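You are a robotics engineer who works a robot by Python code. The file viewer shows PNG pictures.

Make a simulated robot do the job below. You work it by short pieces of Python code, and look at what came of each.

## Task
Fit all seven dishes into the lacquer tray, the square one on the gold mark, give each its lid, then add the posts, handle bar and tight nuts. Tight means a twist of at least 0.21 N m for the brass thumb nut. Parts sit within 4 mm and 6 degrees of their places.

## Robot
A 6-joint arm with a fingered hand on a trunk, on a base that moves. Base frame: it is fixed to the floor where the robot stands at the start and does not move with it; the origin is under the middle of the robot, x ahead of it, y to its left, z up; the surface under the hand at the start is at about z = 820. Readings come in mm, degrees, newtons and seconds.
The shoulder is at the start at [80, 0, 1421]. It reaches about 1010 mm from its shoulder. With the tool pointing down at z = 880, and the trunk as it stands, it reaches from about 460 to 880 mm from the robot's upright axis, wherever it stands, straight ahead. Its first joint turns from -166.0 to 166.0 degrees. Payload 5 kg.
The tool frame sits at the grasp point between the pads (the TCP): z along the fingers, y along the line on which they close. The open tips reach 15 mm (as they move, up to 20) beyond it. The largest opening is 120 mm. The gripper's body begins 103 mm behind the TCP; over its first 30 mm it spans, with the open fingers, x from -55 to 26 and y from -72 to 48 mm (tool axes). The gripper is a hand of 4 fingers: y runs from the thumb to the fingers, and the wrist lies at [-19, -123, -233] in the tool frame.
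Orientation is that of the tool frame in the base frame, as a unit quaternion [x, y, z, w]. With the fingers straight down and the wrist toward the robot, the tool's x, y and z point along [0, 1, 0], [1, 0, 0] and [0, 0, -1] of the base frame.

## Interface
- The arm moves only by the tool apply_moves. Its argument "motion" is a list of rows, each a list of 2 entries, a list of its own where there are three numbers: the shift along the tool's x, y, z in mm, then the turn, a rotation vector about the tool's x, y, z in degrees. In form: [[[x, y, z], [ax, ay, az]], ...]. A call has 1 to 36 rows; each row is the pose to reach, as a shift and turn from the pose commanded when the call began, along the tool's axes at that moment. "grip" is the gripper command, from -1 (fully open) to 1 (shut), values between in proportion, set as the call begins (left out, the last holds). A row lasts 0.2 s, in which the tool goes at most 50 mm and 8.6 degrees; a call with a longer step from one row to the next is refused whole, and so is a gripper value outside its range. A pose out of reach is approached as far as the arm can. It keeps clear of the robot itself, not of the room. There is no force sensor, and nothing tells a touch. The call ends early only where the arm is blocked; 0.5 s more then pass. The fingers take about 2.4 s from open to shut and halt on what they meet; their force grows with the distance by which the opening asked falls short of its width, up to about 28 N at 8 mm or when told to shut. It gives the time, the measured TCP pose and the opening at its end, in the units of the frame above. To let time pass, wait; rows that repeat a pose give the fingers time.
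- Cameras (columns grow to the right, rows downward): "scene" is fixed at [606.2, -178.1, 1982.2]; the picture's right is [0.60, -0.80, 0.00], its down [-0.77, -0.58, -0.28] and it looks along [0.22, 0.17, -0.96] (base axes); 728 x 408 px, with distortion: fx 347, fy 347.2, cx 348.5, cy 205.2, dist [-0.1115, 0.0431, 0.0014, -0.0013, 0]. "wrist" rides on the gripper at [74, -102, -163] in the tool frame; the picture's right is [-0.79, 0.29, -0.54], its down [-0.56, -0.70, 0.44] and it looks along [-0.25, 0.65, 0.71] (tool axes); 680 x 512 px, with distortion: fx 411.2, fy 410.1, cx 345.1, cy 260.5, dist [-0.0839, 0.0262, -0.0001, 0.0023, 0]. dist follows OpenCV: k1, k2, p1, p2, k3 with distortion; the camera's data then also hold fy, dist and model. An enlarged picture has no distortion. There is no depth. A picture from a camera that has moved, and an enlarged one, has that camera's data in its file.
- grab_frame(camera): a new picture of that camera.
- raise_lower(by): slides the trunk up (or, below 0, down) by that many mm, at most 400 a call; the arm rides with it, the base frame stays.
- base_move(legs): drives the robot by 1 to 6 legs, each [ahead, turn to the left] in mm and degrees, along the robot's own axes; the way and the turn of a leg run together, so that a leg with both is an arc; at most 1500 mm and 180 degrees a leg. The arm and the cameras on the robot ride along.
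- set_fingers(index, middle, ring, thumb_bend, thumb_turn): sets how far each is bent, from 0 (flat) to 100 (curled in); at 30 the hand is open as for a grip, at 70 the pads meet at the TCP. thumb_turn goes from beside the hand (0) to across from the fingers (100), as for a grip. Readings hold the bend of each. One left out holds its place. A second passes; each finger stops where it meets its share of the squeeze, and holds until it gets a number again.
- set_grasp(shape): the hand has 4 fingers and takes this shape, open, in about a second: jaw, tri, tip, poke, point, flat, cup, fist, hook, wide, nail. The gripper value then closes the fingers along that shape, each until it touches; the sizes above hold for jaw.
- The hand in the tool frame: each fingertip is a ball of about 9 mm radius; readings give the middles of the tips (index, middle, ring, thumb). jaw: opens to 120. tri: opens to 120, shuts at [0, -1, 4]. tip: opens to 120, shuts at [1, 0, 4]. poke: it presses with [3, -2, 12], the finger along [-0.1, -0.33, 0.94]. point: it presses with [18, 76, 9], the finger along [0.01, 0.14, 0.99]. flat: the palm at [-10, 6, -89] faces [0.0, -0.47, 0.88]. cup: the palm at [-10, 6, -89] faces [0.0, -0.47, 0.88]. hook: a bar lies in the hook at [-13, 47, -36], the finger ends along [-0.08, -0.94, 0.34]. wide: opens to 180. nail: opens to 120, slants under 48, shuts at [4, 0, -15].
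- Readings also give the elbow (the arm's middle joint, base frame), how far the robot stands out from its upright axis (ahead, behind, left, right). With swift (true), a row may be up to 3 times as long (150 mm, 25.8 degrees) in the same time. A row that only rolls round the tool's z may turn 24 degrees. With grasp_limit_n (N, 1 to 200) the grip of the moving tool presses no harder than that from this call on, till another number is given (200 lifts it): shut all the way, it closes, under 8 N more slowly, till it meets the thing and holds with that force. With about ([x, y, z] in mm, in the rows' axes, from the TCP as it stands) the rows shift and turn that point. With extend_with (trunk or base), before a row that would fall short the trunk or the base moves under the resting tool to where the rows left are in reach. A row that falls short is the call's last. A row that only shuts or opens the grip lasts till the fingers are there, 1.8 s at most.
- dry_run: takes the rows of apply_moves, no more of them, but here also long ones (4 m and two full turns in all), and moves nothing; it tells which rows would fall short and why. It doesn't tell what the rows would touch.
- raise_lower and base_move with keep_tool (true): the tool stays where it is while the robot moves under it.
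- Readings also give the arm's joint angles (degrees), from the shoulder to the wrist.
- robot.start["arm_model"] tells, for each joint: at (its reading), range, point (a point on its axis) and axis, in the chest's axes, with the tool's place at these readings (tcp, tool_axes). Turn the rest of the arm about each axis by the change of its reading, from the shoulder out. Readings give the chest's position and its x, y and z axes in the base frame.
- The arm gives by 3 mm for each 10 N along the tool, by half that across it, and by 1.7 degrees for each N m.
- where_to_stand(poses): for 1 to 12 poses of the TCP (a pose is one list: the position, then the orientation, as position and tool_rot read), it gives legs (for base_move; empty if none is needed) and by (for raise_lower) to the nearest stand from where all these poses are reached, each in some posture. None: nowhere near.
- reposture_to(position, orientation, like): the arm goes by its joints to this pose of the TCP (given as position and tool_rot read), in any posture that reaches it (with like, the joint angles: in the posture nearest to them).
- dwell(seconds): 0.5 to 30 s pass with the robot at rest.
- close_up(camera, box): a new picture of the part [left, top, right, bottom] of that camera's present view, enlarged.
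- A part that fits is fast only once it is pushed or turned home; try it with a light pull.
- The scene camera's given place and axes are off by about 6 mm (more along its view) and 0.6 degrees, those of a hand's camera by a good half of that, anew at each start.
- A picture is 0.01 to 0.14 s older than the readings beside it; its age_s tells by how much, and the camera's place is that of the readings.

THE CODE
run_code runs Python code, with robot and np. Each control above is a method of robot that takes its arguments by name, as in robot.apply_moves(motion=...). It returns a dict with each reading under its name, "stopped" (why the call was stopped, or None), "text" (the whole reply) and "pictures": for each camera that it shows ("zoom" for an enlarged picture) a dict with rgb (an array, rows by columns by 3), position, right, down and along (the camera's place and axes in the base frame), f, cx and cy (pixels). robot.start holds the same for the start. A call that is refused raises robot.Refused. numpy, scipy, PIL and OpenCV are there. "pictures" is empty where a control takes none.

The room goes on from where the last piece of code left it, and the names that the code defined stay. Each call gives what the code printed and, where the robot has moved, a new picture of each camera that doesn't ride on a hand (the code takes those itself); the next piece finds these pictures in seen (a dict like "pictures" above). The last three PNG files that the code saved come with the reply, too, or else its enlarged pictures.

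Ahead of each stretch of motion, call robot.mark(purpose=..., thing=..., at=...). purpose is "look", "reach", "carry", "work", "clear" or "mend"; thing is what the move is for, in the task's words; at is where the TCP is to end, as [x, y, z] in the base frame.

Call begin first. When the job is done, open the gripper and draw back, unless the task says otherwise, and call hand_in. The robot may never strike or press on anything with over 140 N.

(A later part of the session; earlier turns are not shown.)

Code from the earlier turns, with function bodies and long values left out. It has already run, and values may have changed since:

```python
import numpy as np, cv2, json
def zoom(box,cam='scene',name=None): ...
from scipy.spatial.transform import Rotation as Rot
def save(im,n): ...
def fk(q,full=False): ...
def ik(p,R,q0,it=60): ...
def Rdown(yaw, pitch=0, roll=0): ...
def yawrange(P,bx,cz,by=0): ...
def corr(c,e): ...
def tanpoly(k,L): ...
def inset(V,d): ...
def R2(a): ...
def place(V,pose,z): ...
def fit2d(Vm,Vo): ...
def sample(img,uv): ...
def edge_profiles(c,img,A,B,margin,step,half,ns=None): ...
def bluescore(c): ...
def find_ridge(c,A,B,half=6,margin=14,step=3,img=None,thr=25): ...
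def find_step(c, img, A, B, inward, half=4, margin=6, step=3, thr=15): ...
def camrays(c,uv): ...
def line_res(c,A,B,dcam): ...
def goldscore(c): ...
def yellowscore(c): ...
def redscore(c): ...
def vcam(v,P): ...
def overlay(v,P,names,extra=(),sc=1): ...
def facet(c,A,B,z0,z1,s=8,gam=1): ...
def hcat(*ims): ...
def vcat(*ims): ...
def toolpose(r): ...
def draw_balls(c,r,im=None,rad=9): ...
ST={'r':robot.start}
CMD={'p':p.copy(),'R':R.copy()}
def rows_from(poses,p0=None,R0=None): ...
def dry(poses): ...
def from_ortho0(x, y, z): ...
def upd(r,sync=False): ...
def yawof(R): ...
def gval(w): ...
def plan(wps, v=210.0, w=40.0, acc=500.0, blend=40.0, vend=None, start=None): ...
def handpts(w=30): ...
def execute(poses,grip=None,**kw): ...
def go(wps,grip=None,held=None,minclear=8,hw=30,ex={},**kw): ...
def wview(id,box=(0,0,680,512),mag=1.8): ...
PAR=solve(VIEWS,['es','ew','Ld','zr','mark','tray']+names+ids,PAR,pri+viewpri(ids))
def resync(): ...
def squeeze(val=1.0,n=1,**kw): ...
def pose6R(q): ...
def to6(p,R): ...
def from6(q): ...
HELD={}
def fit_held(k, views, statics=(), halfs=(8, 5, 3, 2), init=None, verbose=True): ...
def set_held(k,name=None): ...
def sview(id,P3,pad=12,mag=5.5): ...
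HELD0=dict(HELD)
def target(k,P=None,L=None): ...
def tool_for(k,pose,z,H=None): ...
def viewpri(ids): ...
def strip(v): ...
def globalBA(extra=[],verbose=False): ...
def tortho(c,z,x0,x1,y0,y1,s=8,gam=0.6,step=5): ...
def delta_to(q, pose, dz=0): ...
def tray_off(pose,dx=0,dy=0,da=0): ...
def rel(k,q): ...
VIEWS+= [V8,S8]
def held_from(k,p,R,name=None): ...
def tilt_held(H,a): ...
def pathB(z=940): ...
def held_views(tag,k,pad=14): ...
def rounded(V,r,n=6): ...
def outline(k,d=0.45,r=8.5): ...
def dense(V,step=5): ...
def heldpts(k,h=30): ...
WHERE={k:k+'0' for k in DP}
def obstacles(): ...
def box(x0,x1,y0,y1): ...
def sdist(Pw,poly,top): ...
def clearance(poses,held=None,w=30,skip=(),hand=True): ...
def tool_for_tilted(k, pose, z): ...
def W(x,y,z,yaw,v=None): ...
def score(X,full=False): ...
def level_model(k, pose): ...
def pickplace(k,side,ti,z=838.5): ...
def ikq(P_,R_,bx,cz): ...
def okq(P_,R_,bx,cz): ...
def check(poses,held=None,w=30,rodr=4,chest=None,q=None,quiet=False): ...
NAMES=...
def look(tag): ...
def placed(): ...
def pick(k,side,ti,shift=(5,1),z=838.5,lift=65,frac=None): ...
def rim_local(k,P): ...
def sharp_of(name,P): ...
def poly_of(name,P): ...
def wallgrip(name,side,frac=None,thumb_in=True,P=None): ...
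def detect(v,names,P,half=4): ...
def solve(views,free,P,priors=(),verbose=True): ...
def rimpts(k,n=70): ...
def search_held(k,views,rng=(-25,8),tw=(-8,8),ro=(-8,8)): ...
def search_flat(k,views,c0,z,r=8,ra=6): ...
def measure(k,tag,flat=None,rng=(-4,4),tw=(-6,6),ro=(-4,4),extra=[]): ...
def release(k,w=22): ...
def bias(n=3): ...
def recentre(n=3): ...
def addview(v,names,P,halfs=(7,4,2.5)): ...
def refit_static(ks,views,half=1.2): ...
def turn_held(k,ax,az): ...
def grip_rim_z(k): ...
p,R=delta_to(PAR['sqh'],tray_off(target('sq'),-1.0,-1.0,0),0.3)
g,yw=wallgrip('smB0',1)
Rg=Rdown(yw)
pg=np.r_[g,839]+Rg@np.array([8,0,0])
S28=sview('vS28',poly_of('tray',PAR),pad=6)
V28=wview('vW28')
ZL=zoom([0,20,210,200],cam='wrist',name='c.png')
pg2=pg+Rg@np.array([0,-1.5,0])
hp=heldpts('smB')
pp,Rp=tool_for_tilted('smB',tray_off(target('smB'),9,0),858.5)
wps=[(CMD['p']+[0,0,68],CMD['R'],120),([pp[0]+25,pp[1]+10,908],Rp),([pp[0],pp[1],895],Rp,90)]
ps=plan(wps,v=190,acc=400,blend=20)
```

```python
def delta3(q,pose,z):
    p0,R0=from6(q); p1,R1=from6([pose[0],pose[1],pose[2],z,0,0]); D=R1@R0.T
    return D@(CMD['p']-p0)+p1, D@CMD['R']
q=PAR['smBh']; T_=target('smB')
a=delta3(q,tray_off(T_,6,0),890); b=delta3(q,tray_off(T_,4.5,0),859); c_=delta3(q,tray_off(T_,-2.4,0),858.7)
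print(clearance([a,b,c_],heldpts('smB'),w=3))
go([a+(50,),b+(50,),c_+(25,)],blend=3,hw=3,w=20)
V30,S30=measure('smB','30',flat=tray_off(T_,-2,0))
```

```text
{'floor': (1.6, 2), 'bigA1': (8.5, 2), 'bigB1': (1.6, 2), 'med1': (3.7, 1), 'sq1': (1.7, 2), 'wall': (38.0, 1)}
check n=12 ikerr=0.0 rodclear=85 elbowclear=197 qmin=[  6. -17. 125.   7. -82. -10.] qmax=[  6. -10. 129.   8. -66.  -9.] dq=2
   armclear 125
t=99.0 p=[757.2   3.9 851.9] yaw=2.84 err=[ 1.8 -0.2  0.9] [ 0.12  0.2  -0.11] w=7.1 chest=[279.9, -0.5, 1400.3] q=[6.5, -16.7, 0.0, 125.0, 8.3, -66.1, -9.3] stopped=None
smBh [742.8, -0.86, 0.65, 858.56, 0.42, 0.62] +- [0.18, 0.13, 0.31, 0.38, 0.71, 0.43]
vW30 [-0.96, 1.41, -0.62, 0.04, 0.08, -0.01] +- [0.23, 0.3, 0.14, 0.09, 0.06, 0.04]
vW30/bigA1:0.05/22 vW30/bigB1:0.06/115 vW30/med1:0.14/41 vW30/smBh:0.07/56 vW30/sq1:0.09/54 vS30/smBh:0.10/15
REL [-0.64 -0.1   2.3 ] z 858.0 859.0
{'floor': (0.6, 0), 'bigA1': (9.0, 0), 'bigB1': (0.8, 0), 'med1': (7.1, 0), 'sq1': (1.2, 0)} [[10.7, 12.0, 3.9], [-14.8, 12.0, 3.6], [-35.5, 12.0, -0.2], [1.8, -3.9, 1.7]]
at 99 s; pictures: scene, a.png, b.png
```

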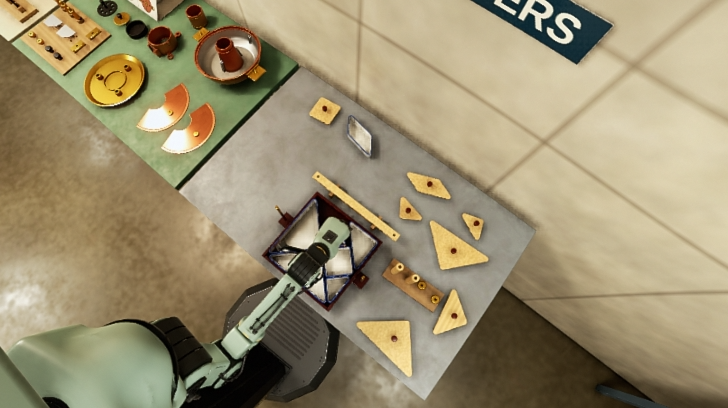

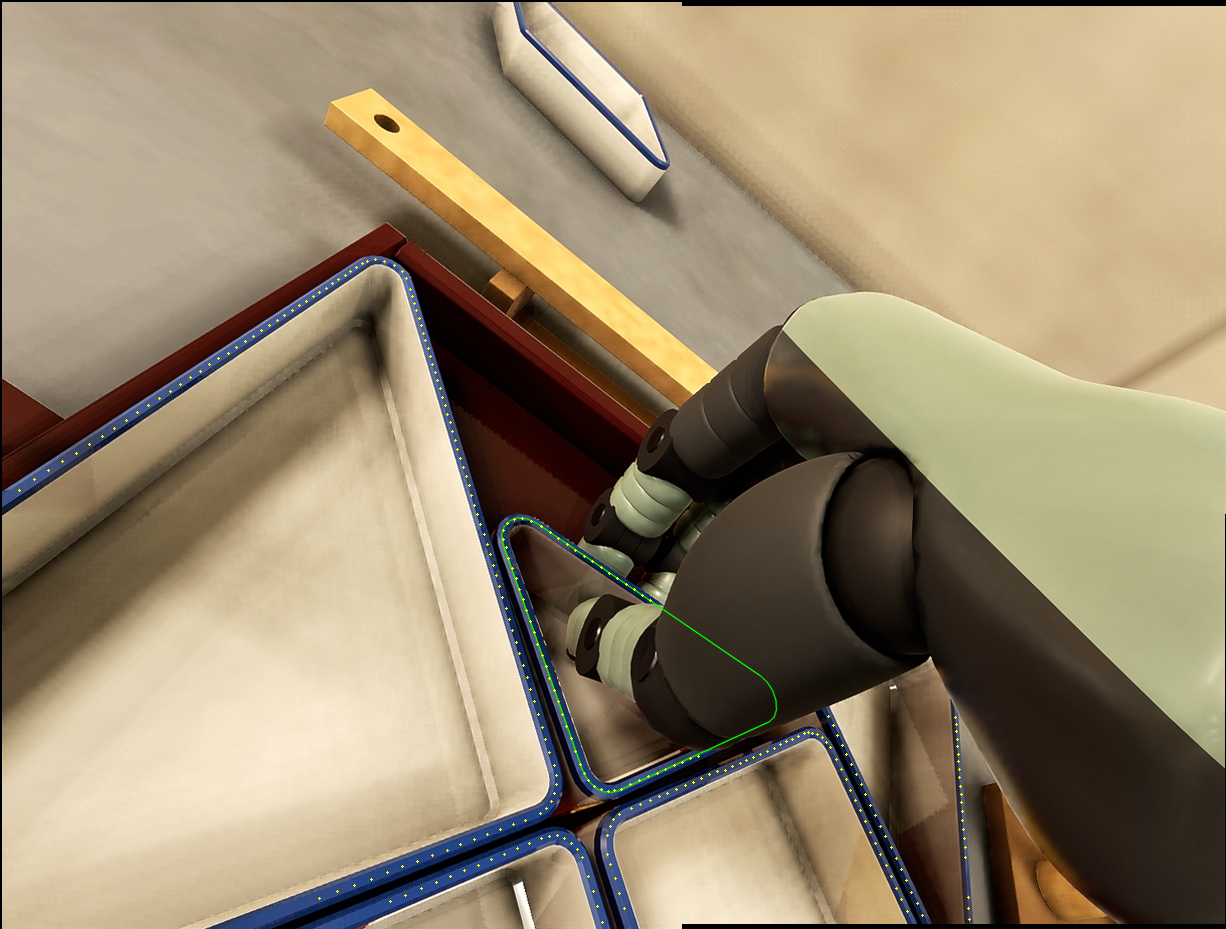

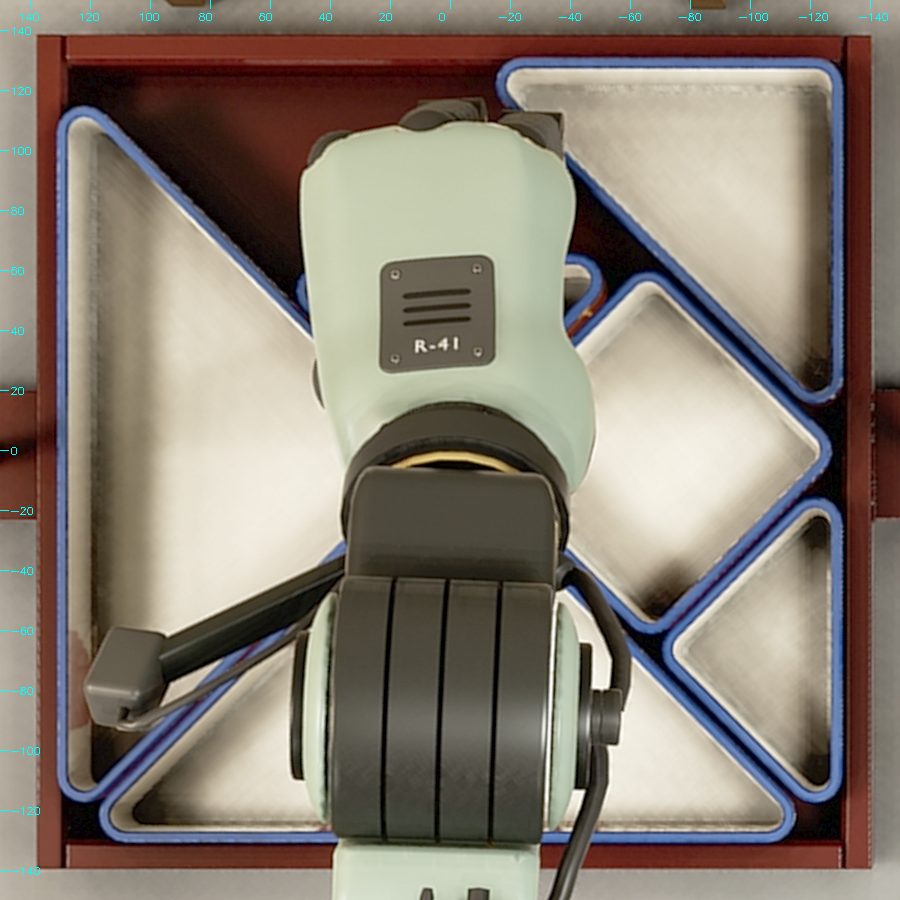

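```python
p,R=delta_to(PAR['smBh'],tray_off(T_,-2.6,0,0),0.3)
go([(p,R)],v=20,w=8,hw=3)
V31,S31=measure('smB','31',flat=tray_off(T_,-2,0))
```

```text
check n=2 ikerr=0.0 rodclear=84 elbowclear=245 qmin=[  5. -18. 126.   6. -65.  -8.] qmax=[  6. -17. 126.   7. -65.  -6.] dq=2
   armclear 131
t=99.5 p=[757.3   3.9 851.9] yaw=2.84 err=[3.7 0.1 0.6] [0.12 0.2  2.19] w=7.1 chest=[279.8, -0.5, 1400.3] q=[6.5, -16.7, 0.0, 125.0, 8.3, -66.2, -9.3] stopped=None
smBh [742.83, -0.86, 0.59, 858.52, 0.52, 0.71] +- [0.18, 0.13, 0.31, 0.4, 0.73, 0.44]
vW31 [-1.0, 1.39, -0.69, 0.04, 0.09, -0.01] +- [0.23, 0.3, 0.14, 0.09, 0.06, 0.04]
vW31/bigA1:0.04/21 vW31/bigB1:0.06/115 vW31/med1:0.15/42 vW31/smBh:0.06/55 vW31/sq1:0.08/54 vS31/smBh:0.09/15
REL [-0.6  -0.1   2.24] z 857.9 859.0
{'floor': (0.4, 0), 'bigA1': (9.0, 0), 'bigB1': (0.9, 0), 'med1': (7.0, 0), 'sq1': (1.2, 0)} [[10.7, 12.0, 3.9], [-14.8, 12.0, 3.6], [-35.5, 12.0, -0.2], [1.8, -3.9, 1.7]]
at 100 s; pictures: scene, a.png, b.png
```

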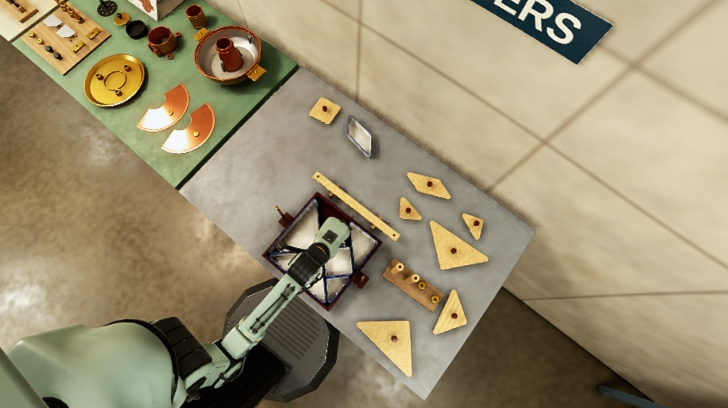

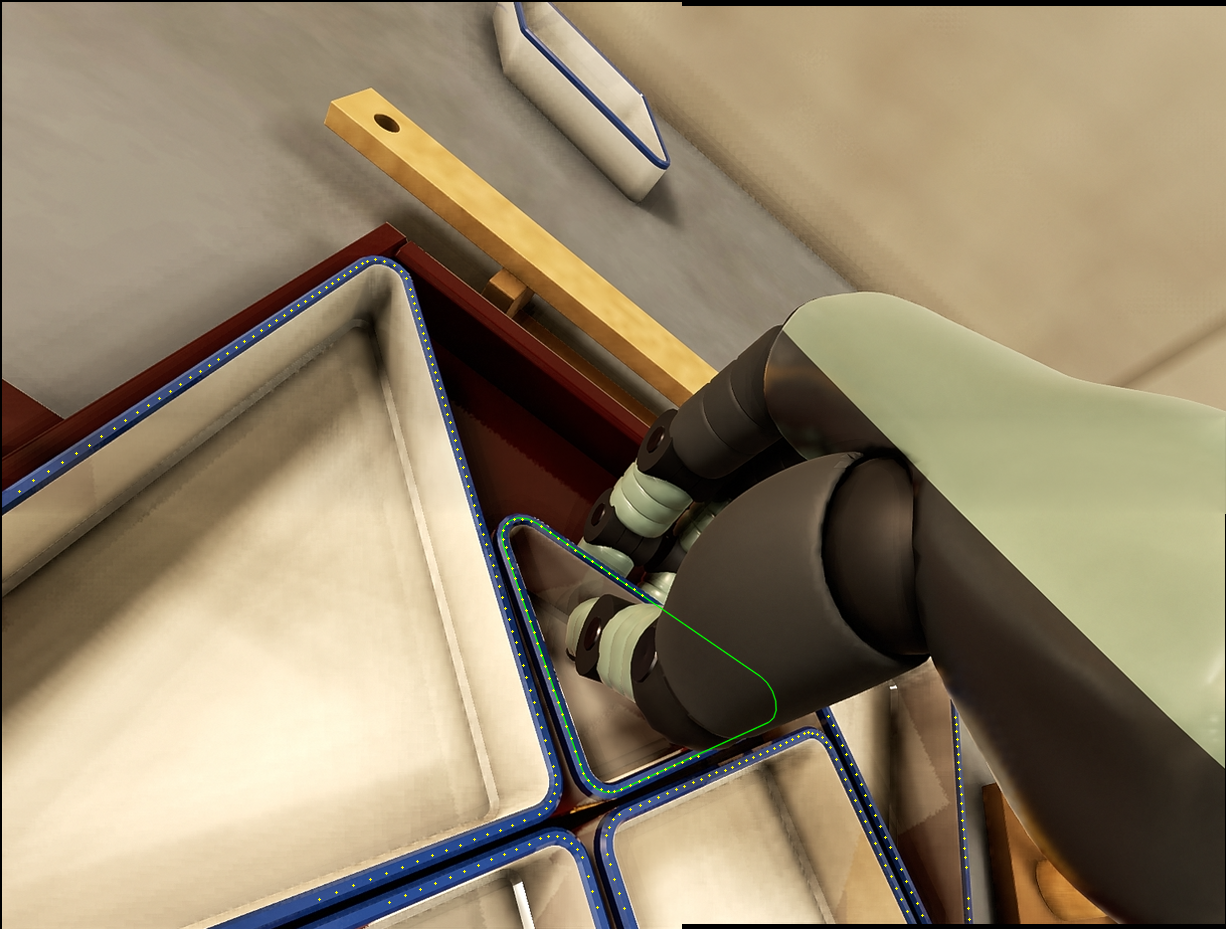

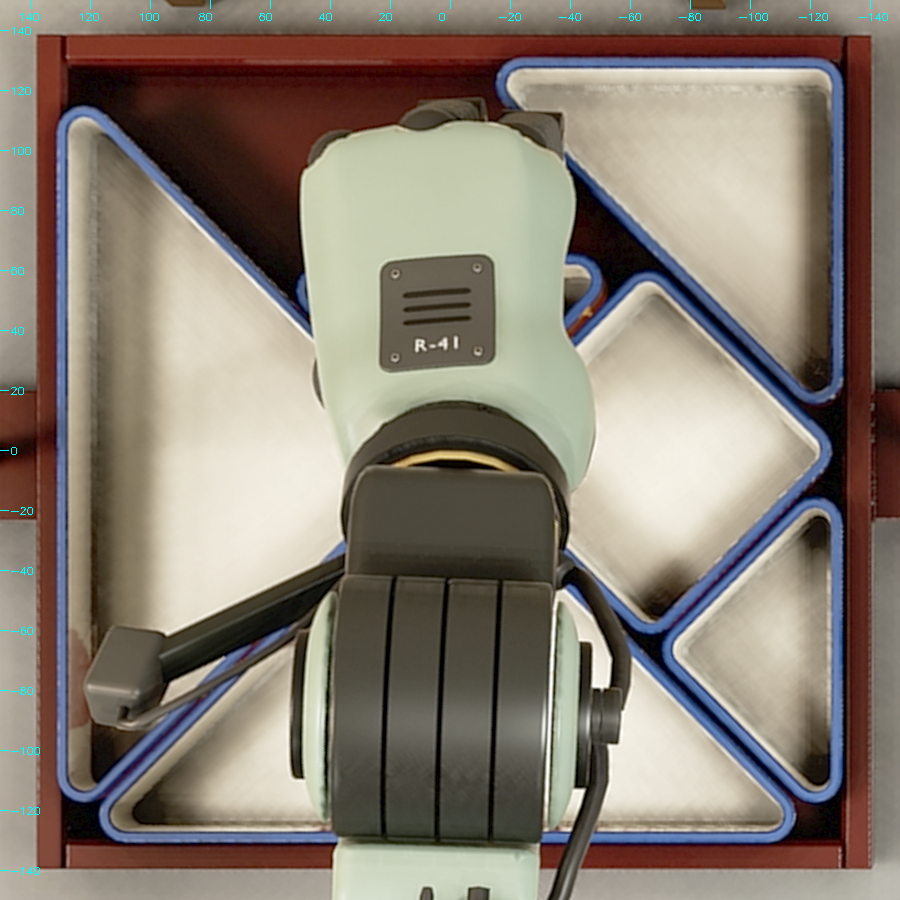

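```python
print(ST['r']['text'])
print(robot.dry_run(motion=[[[0,0,0],[0,0,0]]])['text'])
print(robot.dry_run(motion=[[[0,-100,-100],[0,0,0]]])['text'])
```

```text
time_s: 99.5
position: [757.3, 3.9, 851.9]
tool_rot: [0.688, 0.724, 0.047, 0.026]
width: 7.1
shape: jaw
bend: [69.0, 69.0, 68.0, 70.0, 100.0]
fingertips: [[10.7, 12.0, 3.9], [-14.8, 12.0, 3.6], [-35.5, 12.0, -0.2], [1.8, -3.9, 1.7]]
joint angles: [6.5, -16.7, 0.0, 125.0, 8.3, -66.2, -9.3]
elbow: [278.7, 12.2, 998.5]
joints allow a turn about the tool's z of: [0.0, -90.0]
trunk travel left (down, up): [-680.0, 160.0]
robot x, y, heading: [279.6, 2.1, -0.3]
stands out: [536.0, 296.0, 338.0, 338.0]
chest position: [279.8, -0.5, 1400.3]
chest axes: [[1.0, 0.0, 0.0001], [0.0, 1.0, 0.0], [-0.0001, 0.0, 1.0]]
every row is in reach
fingertips at the last pose, as now bent (base frame): [[769.0, 15.0, 847.0], [770.0, -9.0, 847.0], [771.0, -31.0, 850.0], [753.0, 6.0, 848.0]]
would fall short: row 1 (row 1: the arm would meet the robot's body; short by 142.0 mm and 0.0 degrees; no clear posture reaches the last pose from here; it does with the base -100.0 mm ahead and 0.0 to the left; it does with the tool turned by [-1.0, 15.0, 0.0] degrees about the base axes; with extend_with the robot looks for a place from which the rows are in reach)
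fingertips at the last pose, as now bent (base frame): [[659.0, 6.0, 937.0], [660.0, -18.0, 936.0], [661.0, -40.0, 939.0], [643.0, -3.0, 938.0]]
at 100 s; pictures: scene
```

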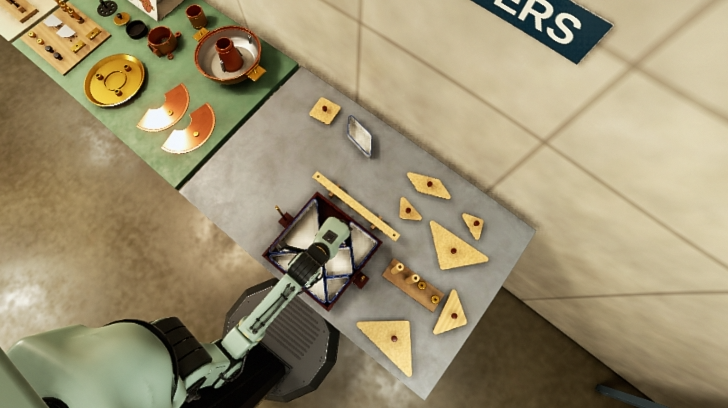

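```python
resync()
p,R=delta_to(PAR['smBh'],tray_off(T_,-2.4,0,0),0.0)
piv=p+R@np.array([0,4,0])+[0,0,-23]
D=Rot.from_euler('y',3,degrees=True).as_matrix()
p2,R2_=D@(p-piv)+piv,D@R
print(R2_[:,2],R[:,2])
go([(p2,R2_)],v=20,w=8,hw=3)
V32,S32=measure('smB','32',rng=(-5,3),tw=(-4,4),ro=(-2,2))
```

```text
[ 0.05128539  0.0282458  -0.99828452] [ 0.10346128  0.0282458  -0.99423234]
check n=3 ikerr=0.0 rodclear=79 elbowclear=230 qmin=[  5. -16. 125.   5. -70.  -8.] qmax=[  6. -15. 125.   7. -68.  -5.] dq=1
   armclear 128
t=100.4 p=[756.7   4.3 850.3] yaw=0.60 err=[-0.2  0.8 -1.8] [ 0.18 -0.13  0.01] w=7.1 chest=[279.9, -0.6, 1400.3] q=[5.2, -15.2, 0.0, 125.0, 5.5, -70.1, -5.3] stopped=None
smBh [741.72, -0.42, -1.03, 858.73, 0.56, 1.4] +- [0.17, 0.14, 0.33, 0.4, 0.76, 0.47]
vW32 [-0.63, 0.74, 0.27, -0.0, 0.13, -0.07] +- [0.23, 0.31, 0.14, 0.09, 0.06, 0.04]
vW32/bigA1:0.04/19 vW32/bigB1:0.07/112 vW32/med1:0.16/39 vW32/smBh:0.05/57 vW32/sq1:0.09/56 vS32/smBh:0.11/14
REL [-1.72  0.31  0.62] z 857.8 859.7
{'floor': (0.4, 0), 'bigA1': (8.0, 0), 'bigB1': (1.0, 0), 'med1': (7.0, 0), 'sq1': (1.4, 0)} [[10.7, 12.0, 3.9], [-14.8, 12.0, 3.6], [-35.5, 12.0, -0.2], [1.8, -3.9, 1.7]]
at 100 s; pictures: scene, a.png, b.png
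```

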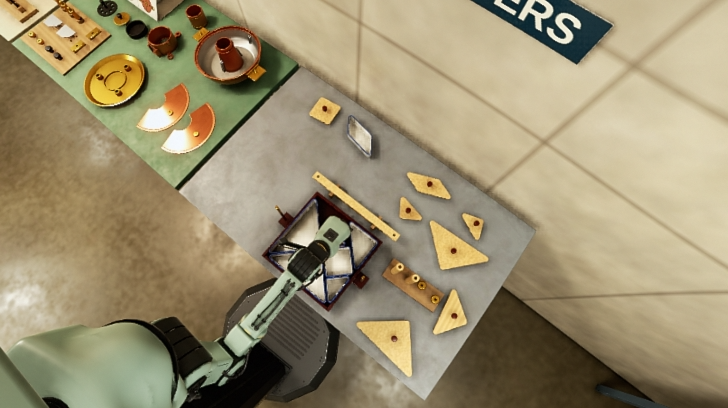

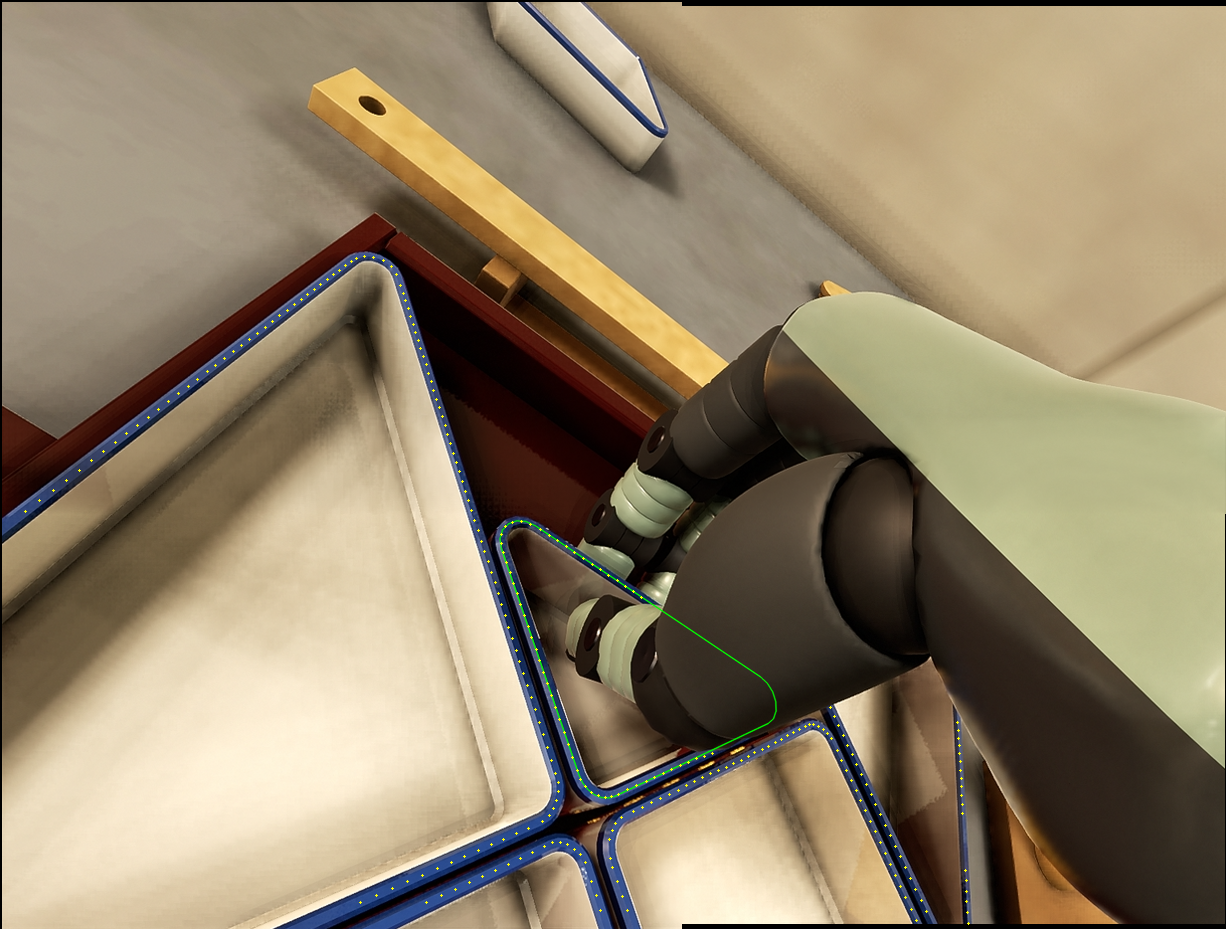

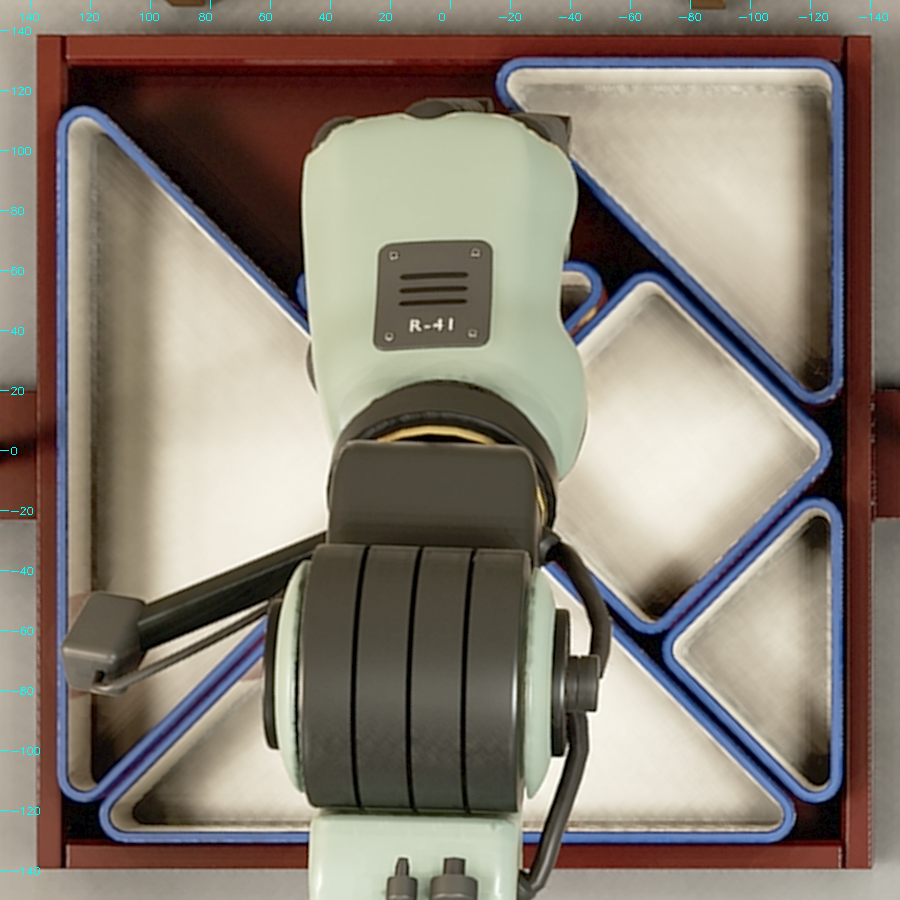

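```python
release('smB',20); recentre(2)
g,yw=wallgrip('par0',2); Rg=Rdown(yw); pg=np.r_[g,844.5]+Rg@np.array([11,1,0]); print(pg,yw)
robot.mark(purpose='reach',thing=NAMES['par'],at=[float(v) for v in pg])
wps=[(CMD['p']+[2,0,45],CMD['R']),W(830,30,905,-3),([pg[0]-15,pg[1]-6,895],Rg),([pg[0],pg[1],878],Rg)]
ps=plan(wps,blend=15); print(clearance(ps[2:],w=24))
go(wps,blend=15,grip=gval(25))
S33=sview('vS33',poly_of('tray',PAR),pad=6); refit_static(['bigA','bigB','med','smA','sq','smB'],[S33],half=1.2)
V33=wview('vW33'); addview(V33,['par0'],PAR,halfs=(4,2.5))
save(overlay(V33,PAR,['par0']),'a.png'); save(tortho(vcam(S33,PAR),858,-150,150,-150,150,s=3,step=20),'b.png')
```

```text
t=101.9 p=[755.7   3.2 852.8] yaw=0.43 err=[-1.2 -0.3  0.7] [ 0.43 -0.04 -0.14] w=23.6 chest=[279.2, -0.3, 1400.4] q=[5.2, -15.1, 0.0, 125.3, 5.5, -70.6, -5.0] stopped=None
[[8.4, 19.1, 5.4], [-13.5, 19.0, 4.4], [-34.7, 18.3, -1.9], [0.6, -22.2, 2.8]] [63.0, 64.0, 65.0, 61.0, 100.0]
bias [-0.7  0.3 -0.5]
[1135.83524499  152.07168632  844.5       ] -13.879696781610564
{'wall': (36.0, 0), 'med1': (24.5, 0), 'smB1': (27.3, 0), 'bar': (30.2, 3), 'par0': (13.3, 10)}
check n=13 ikerr=0.0 rodclear=71 elbowclear=131 qmin=[-14. -15.  38. -20. -84.  -5.] qmax=[  5.  50. 130.   5. -55.  35.] dq=14
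   armclear 78
t=105.1 p=[1134.   155.3  877.8] yaw=-13.81 err=[-1.8  3.2 -0.2] [0.13 0.39 0.07] w=26.1 chest=[279.9, -0.5, 1400.3] q=[-14.2, 49.2, 0.0, 38.5, -19.8, -56.0, 34.5] stopped=None
bigA [-1.56  0.82 -0.03] 180
bigB [-1.65  1.62 -0.03] 95
med [ 1.11 -1.56  0.01] 128
smA [-1.81 -1.43 -0.03] 86
sq [-0.82 -1.59  0.49] 102
smB [-4.17  0.43  0.  ] 46
vW33 [-0.33  0.48 -0.05  0.5  -0.41 -1.46] 98
at 105 s; pictures: scene, a.png, b.png
```

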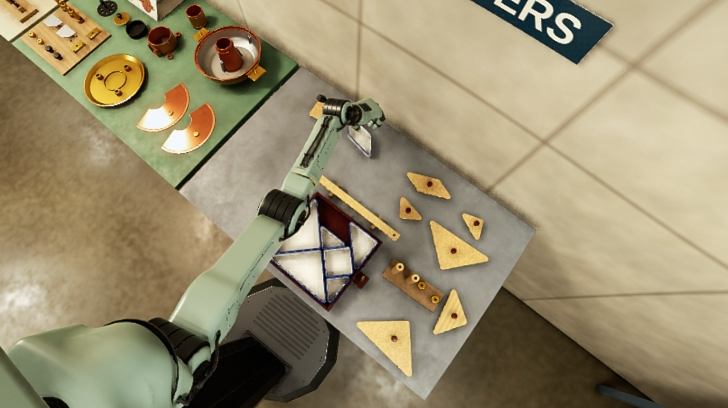

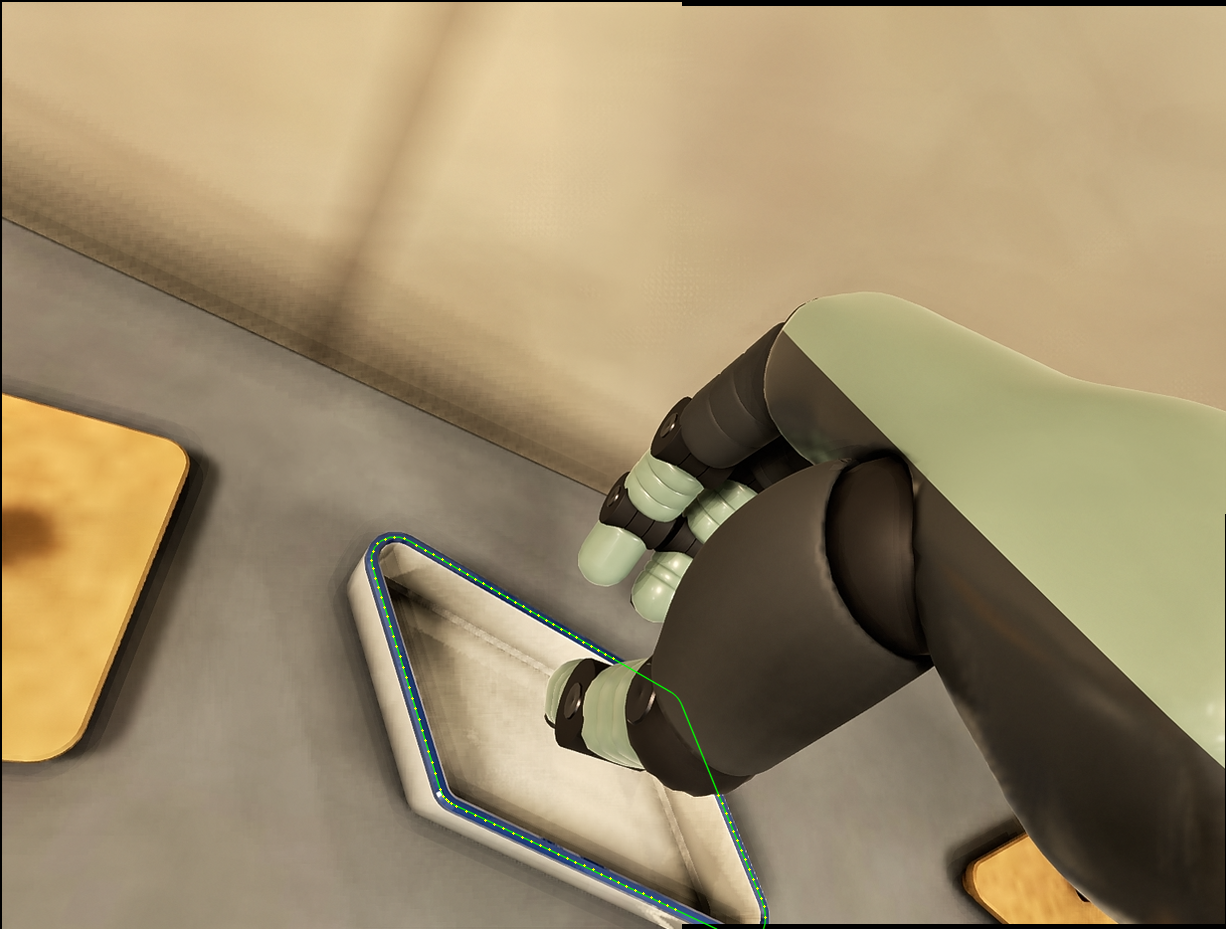

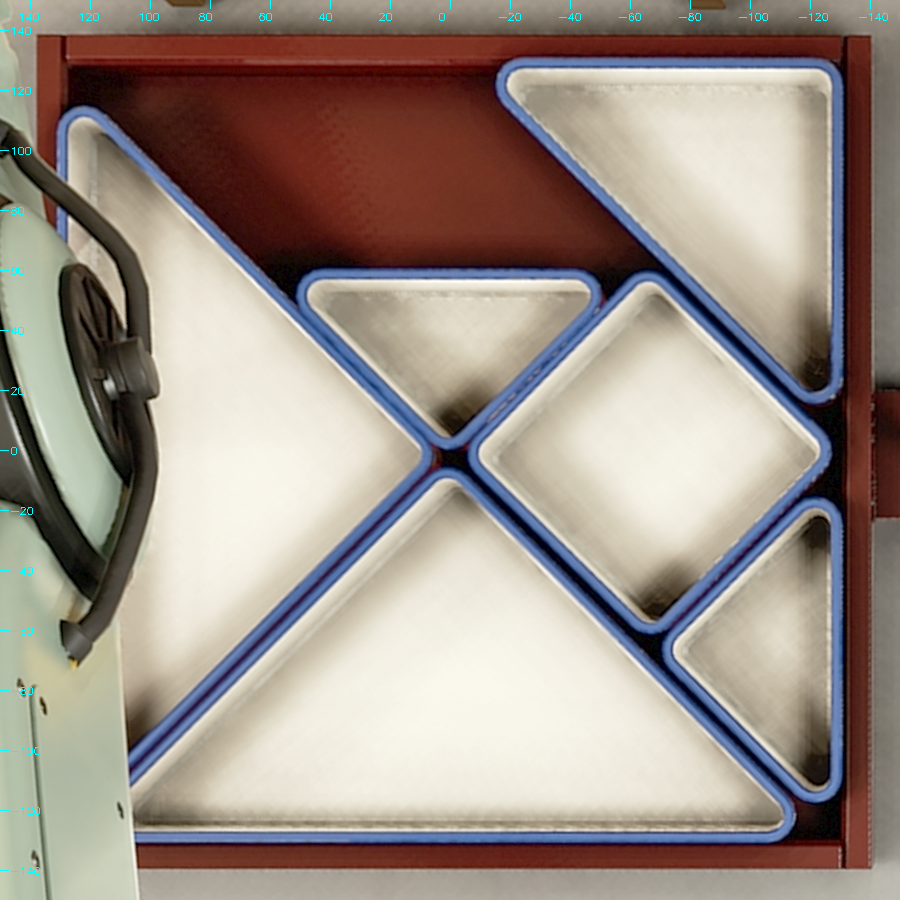

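```python
S33b=sview('vS33b',poly_of('par0',PAR),pad=10)
old=PAR['par0'].copy()
PAR['par4']=old.copy()
PAR['vW33']=np.zeros(6); V33['obs']=[o for o in V33['obs']]
Q=solve([V33],['par0','vW33'],PAR,viewpri(['vW33'])); detect(S33b,['par0'],Q,half=3); Q=solve([V33,S33b],['par0','vW33'],Q,viewpri(['vW33']))
print(old)
VIEWS=[dict(v,obs=[o for o in v['obs'] if o[0]!='par0']) for v in VIEWS]
PAR['par0']=Q['par0']
g,yw=wallgrip('par0',2); Rg=Rdown(yw); pg=np.r_[g,844.5]+Rg@np.array([11,1,0]); print(pg,yw)
WHERE['par']=None
go([(pg,Rg)],v=80)
squeeze(n=4); set_held('par'); HELD0['par']=HELD['par']; turn_held('par',0,7); hp=heldpts('par')
pp,Rp=tool_for_tilted('par',tray_off(target('par'),-1,0),858.5); print(pp,yawof(Rp))
robot.mark(purpose='carry',thing=NAMES['par'],at=[float(v) for v in pp+[0,0,7]])
wps=[(CMD['p']+[-3,0,66],CMD['R'],110),([pp[0]+25,pp[1]+10,912],Rp),([pp[0],pp[1],902],Rp,90)]
ps=plan(wps,v=190,acc=400,blend=20); print(clearance(ps[2:],hp,w=3))
go(wps,held=hp,hw=3,v=190,acc=400,blend=20)
V34,S34=measure('par','34',rng=(-12,10),tw=(-8,8),ro=(-8,8))
```

```text
par0 [1104.71, 148.69, -12.01] +- [0.94, 0.92, 0.18]
vW33 [-0.41, 0.33, 0.54, -0.0, 0.05, -0.03] +- [0.71, 0.74, 0.63, 0.13, 0.12, 0.13]
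vW33/par0:0.04/98
par0 [1105.3, 148.13, -12.02] +- [0.09, 0.11, 0.09]
vW33 [-0.02, 0.15, 1.03, -0.03, 0.02, -0.04] +- [0.45, 0.44, 0.32, 0.11, 0.11, 0.09]
vW33/par0:0.05/98 vS33b/par0:0.05/100
[1102.70723232  148.92674049  -13.87969678]
[1138.3112738   152.35020861  844.5       ] -12.021686376040424
check n=3 ikerr=0.0 rodclear=251 elbowclear=284 qmin=[-14.  50.  24. -21. -53.  35.] qmax=[-14.  53.  35. -20. -46.  36.] dq=5
   armclear 117
t=106.2 p=[1137.   155.5  843.6] yaw=-11.93 err=[-1.3  3.1 -0.9] [0.09 0.07 0.09] w=26.1 chest=[278.7, 0.6, 1400.5] q=[-13.8, 53.6, 0.0, 23.6, -21.3, -45.0, 36.5] stopped=None
t=108.2 p=[1138.1  155.1  842.2] yaw=-11.77 err=[-0.2  2.7 -2.3] [ 0.23 -0.11  0.25] w=0.1 chest=[278.8, 0.7, 1400.5] q=[-13.8, 53.4, 0.0, 23.8, -21.3, -45.0, 36.5] stopped=None
[[3.1, 7.9, 3.4], [-13.9, 5.2, 5.2], [-34.8, 1.9, -0.9], [0.0, -9.2, 3.4]] [70.0, 71.0, 72.0, 70.0, 100.0]
[828.42443449  42.89024637 854.51475678] 5.601516555865832
{'bar': (29.8, 9), 'wall': (26.8, 11), 'med1': (17.3, 11), 'bigB1': (16.6, 11), 'smB1': (17.3, 11), 'sq1': (23.2, 11)}
check n=14 ikerr=0.0 rodclear=67 elbowclear=131 qmin=[-14.  -0.  30. -20. -85.  -3.] qmax=[ -2.  52. 121.   2. -49.  35.] dq=13
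   armclear 82
t=111.5 p=[829.4  42.  901.2] yaw=5.75 err=[ 1.  -0.9 -0.8] [ 0.33 -0.15  0.15] w=0.1 chest=[278.6, 0.5, 1400.5] q=[-1.7, -0.1, 0.0, 121.2, 2.7, -83.9, -3.4] stopped=None
parh [795.9, 32.54, -8.12, 902.85, 0.19, -4.7] +- [0.12, 0.11, 0.07, 0.38, 0.3, 0.52]
vW34 [-0.03, -0.06, 0.25, -0.02, -0.05, -0.08] +- [0.43, 0.39, 0.38, 0.1, 0.1, 0.06]
vW34/bigB1:0.03/65 vW34/med1:0.02/26 vW34/parh:0.07/71 vW34/smB1:0.13/12 vS34/parh:0.04/66
REL [-2.58  2.38 -6.47] z 899.3 906.4
{'wall': (26.5, 0), 'bigB1': (11.9, 0), 'med1': (16.3, 0), 'smB1': (9.8, 0), 'sq1': (17.8, 0), 'bar': (28.8, 0)} [[3.1, 7.9, 3.4], [-13.9, 5.2, 5.2], [-35.3, 0.1, -2.3], [0.0, -9.2, 3.4]]
at 111 s; pictures: scene, a.png, b.png
```

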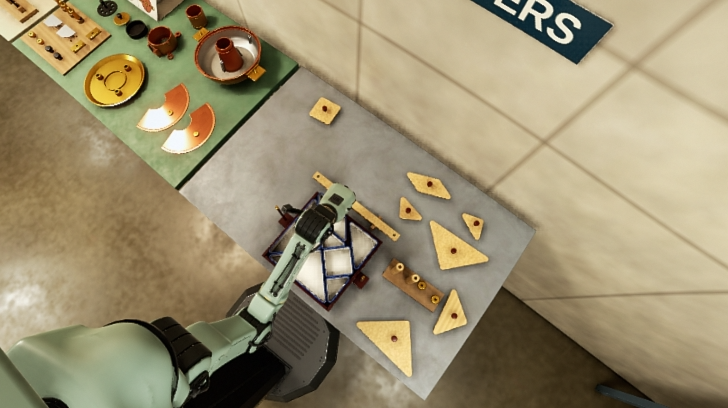

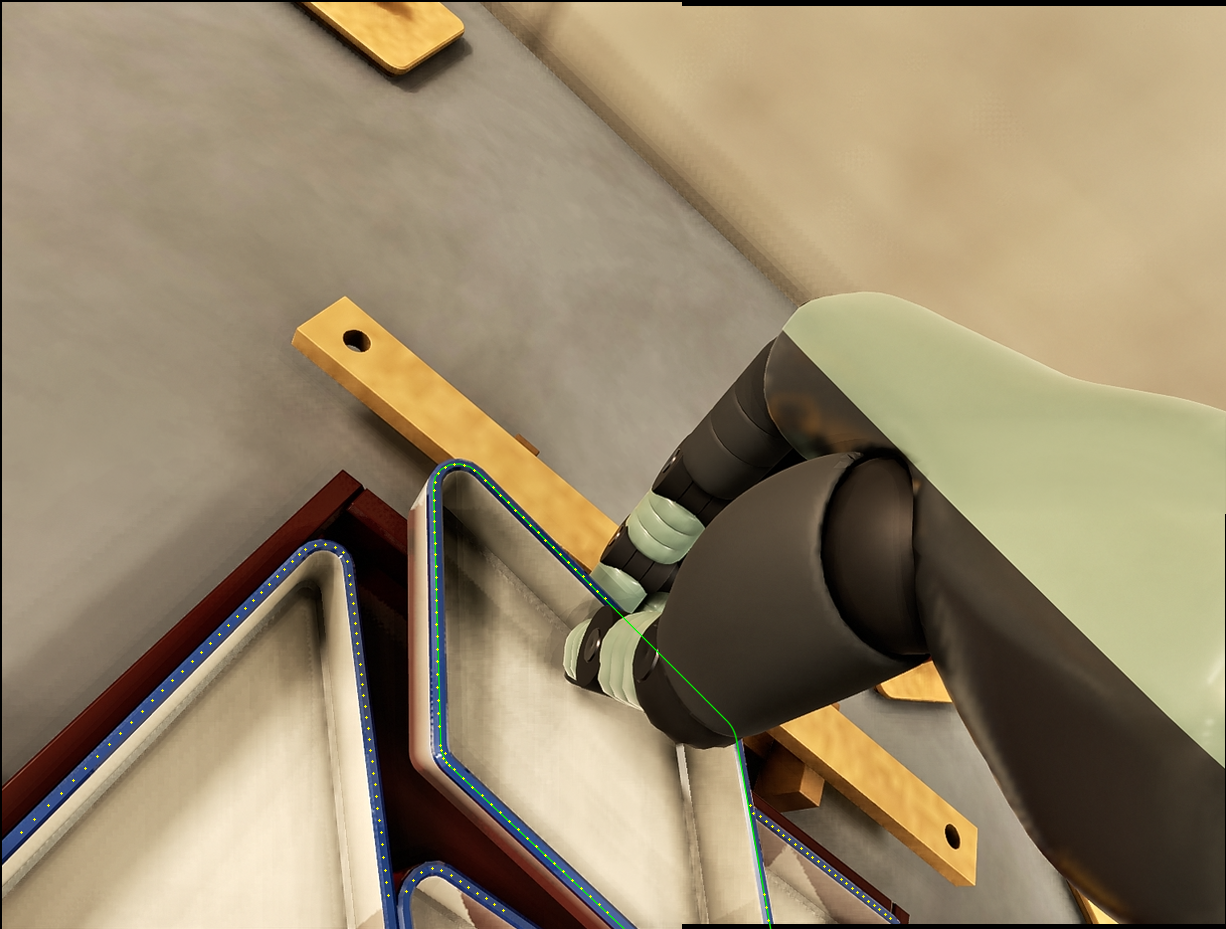

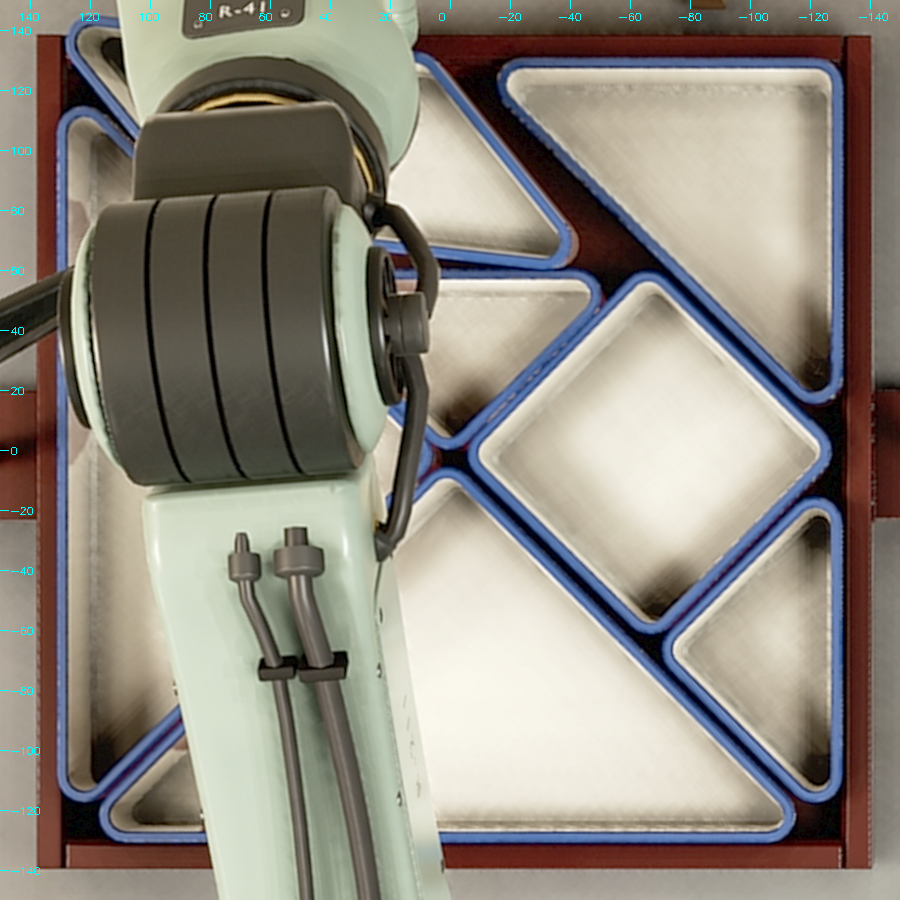

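```python
q=PAR['parh']; T_=target('par'); tz=toolpose(ST['r'])[0][2]
a=delta_to(q,tray_off(T_,-2.6,-1.0),-5); b=delta_to(q,tray_off(T_,-2.6,-1.0),-14); c_=delta_to(q,tray_off(T_,-2.2,-0.8),864.5-tz)
print([clearance([x],heldpts('par'),w=3) for x in (a,b,c_)])
go([a+(40,),b+(30,),c_+(30,)],blend=3,hw=3,w=20)
V35,S35=measure('par','35',rng=(-4,4),tw=(-4,4),ro=(-4,4))
```

```text
[{'wall': (22.3, 0), 'floor': (38.3, 0), 'bigB1': (8.0, 0), 'med1': (8.8, 0), 'smB1': (7.7, 0), 'sq1': (16.9, 0), 'bar': (27.4, 0)}, {'wall': (13.5, 0), 'floor': (29.3, 0), 'bigB1': (2.7, 0), 'med1': (4.5, 0), 'smB1': (4.1, 0), 'sq1': (15.4, 0), 'bar': (19.1, 0)}, {'wall': (-1.3, 0), 'floor': (6.6, 0), 'bigB1': (2.9, 0), 'med1': (4.3, 0), 'smB1': (4.5, 0), 'sq1': (13.3, 0), 'bar': (2.6, 0)}]
check n=14 ikerr=0.0 rodclear=48 elbowclear=152 qmin=[ -2.  -2. 116.   3. -84. -11.] qmax=[  0.  -0. 121.   8. -78.  -4.] dq=1
   armclear 138
t=114.6 p=[827.7  44.1 867.8] yaw=12.18 err=[0.4 0.8 2.5] [ 0.3  -0.54  0.11] w=0.1 chest=[277.7, -0.3, 1399.7] q=[0.4, -1.6, 0.0, 116.4, 7.8, -78.1, -11.5] stopped=None
parh [796.97, 29.13, 1.18, 868.55, 2.42, -3.95] +- [0.12, 0.11, 0.1, 0.31, 0.23, 0.47]
vW35 [0.44, 0.64, 0.67, 0.03, -0.02, -0.03] +- [0.38, 0.36, 0.31, 0.1, 0.1, 0.06]
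vW35/bigB1:0.09/66 vW35/med1:0.08/36 vW35/parh:0.10/82 vW35/smB1:0.15/14 vS35/parh:0.13/59
REL [-1.41 -1.    2.84] z 863.3 873.8
{'wall': (-0.1, 0), 'floor': (5.9, 0), 'bigB1': (0.5, 0), 'med1': (-0.2, 0), 'smB1': (5.6, 0), 'sq1': (15.7, 0), 'bar': (3.1, 0)} [[9.2, 7.4, 4.5], [-14.3, 4.9, 4.3], [-35.2, 0.8, -1.3], [0.6, -10.0, 3.2]]
at 115 s; pictures: scene, a.png, b.png
```

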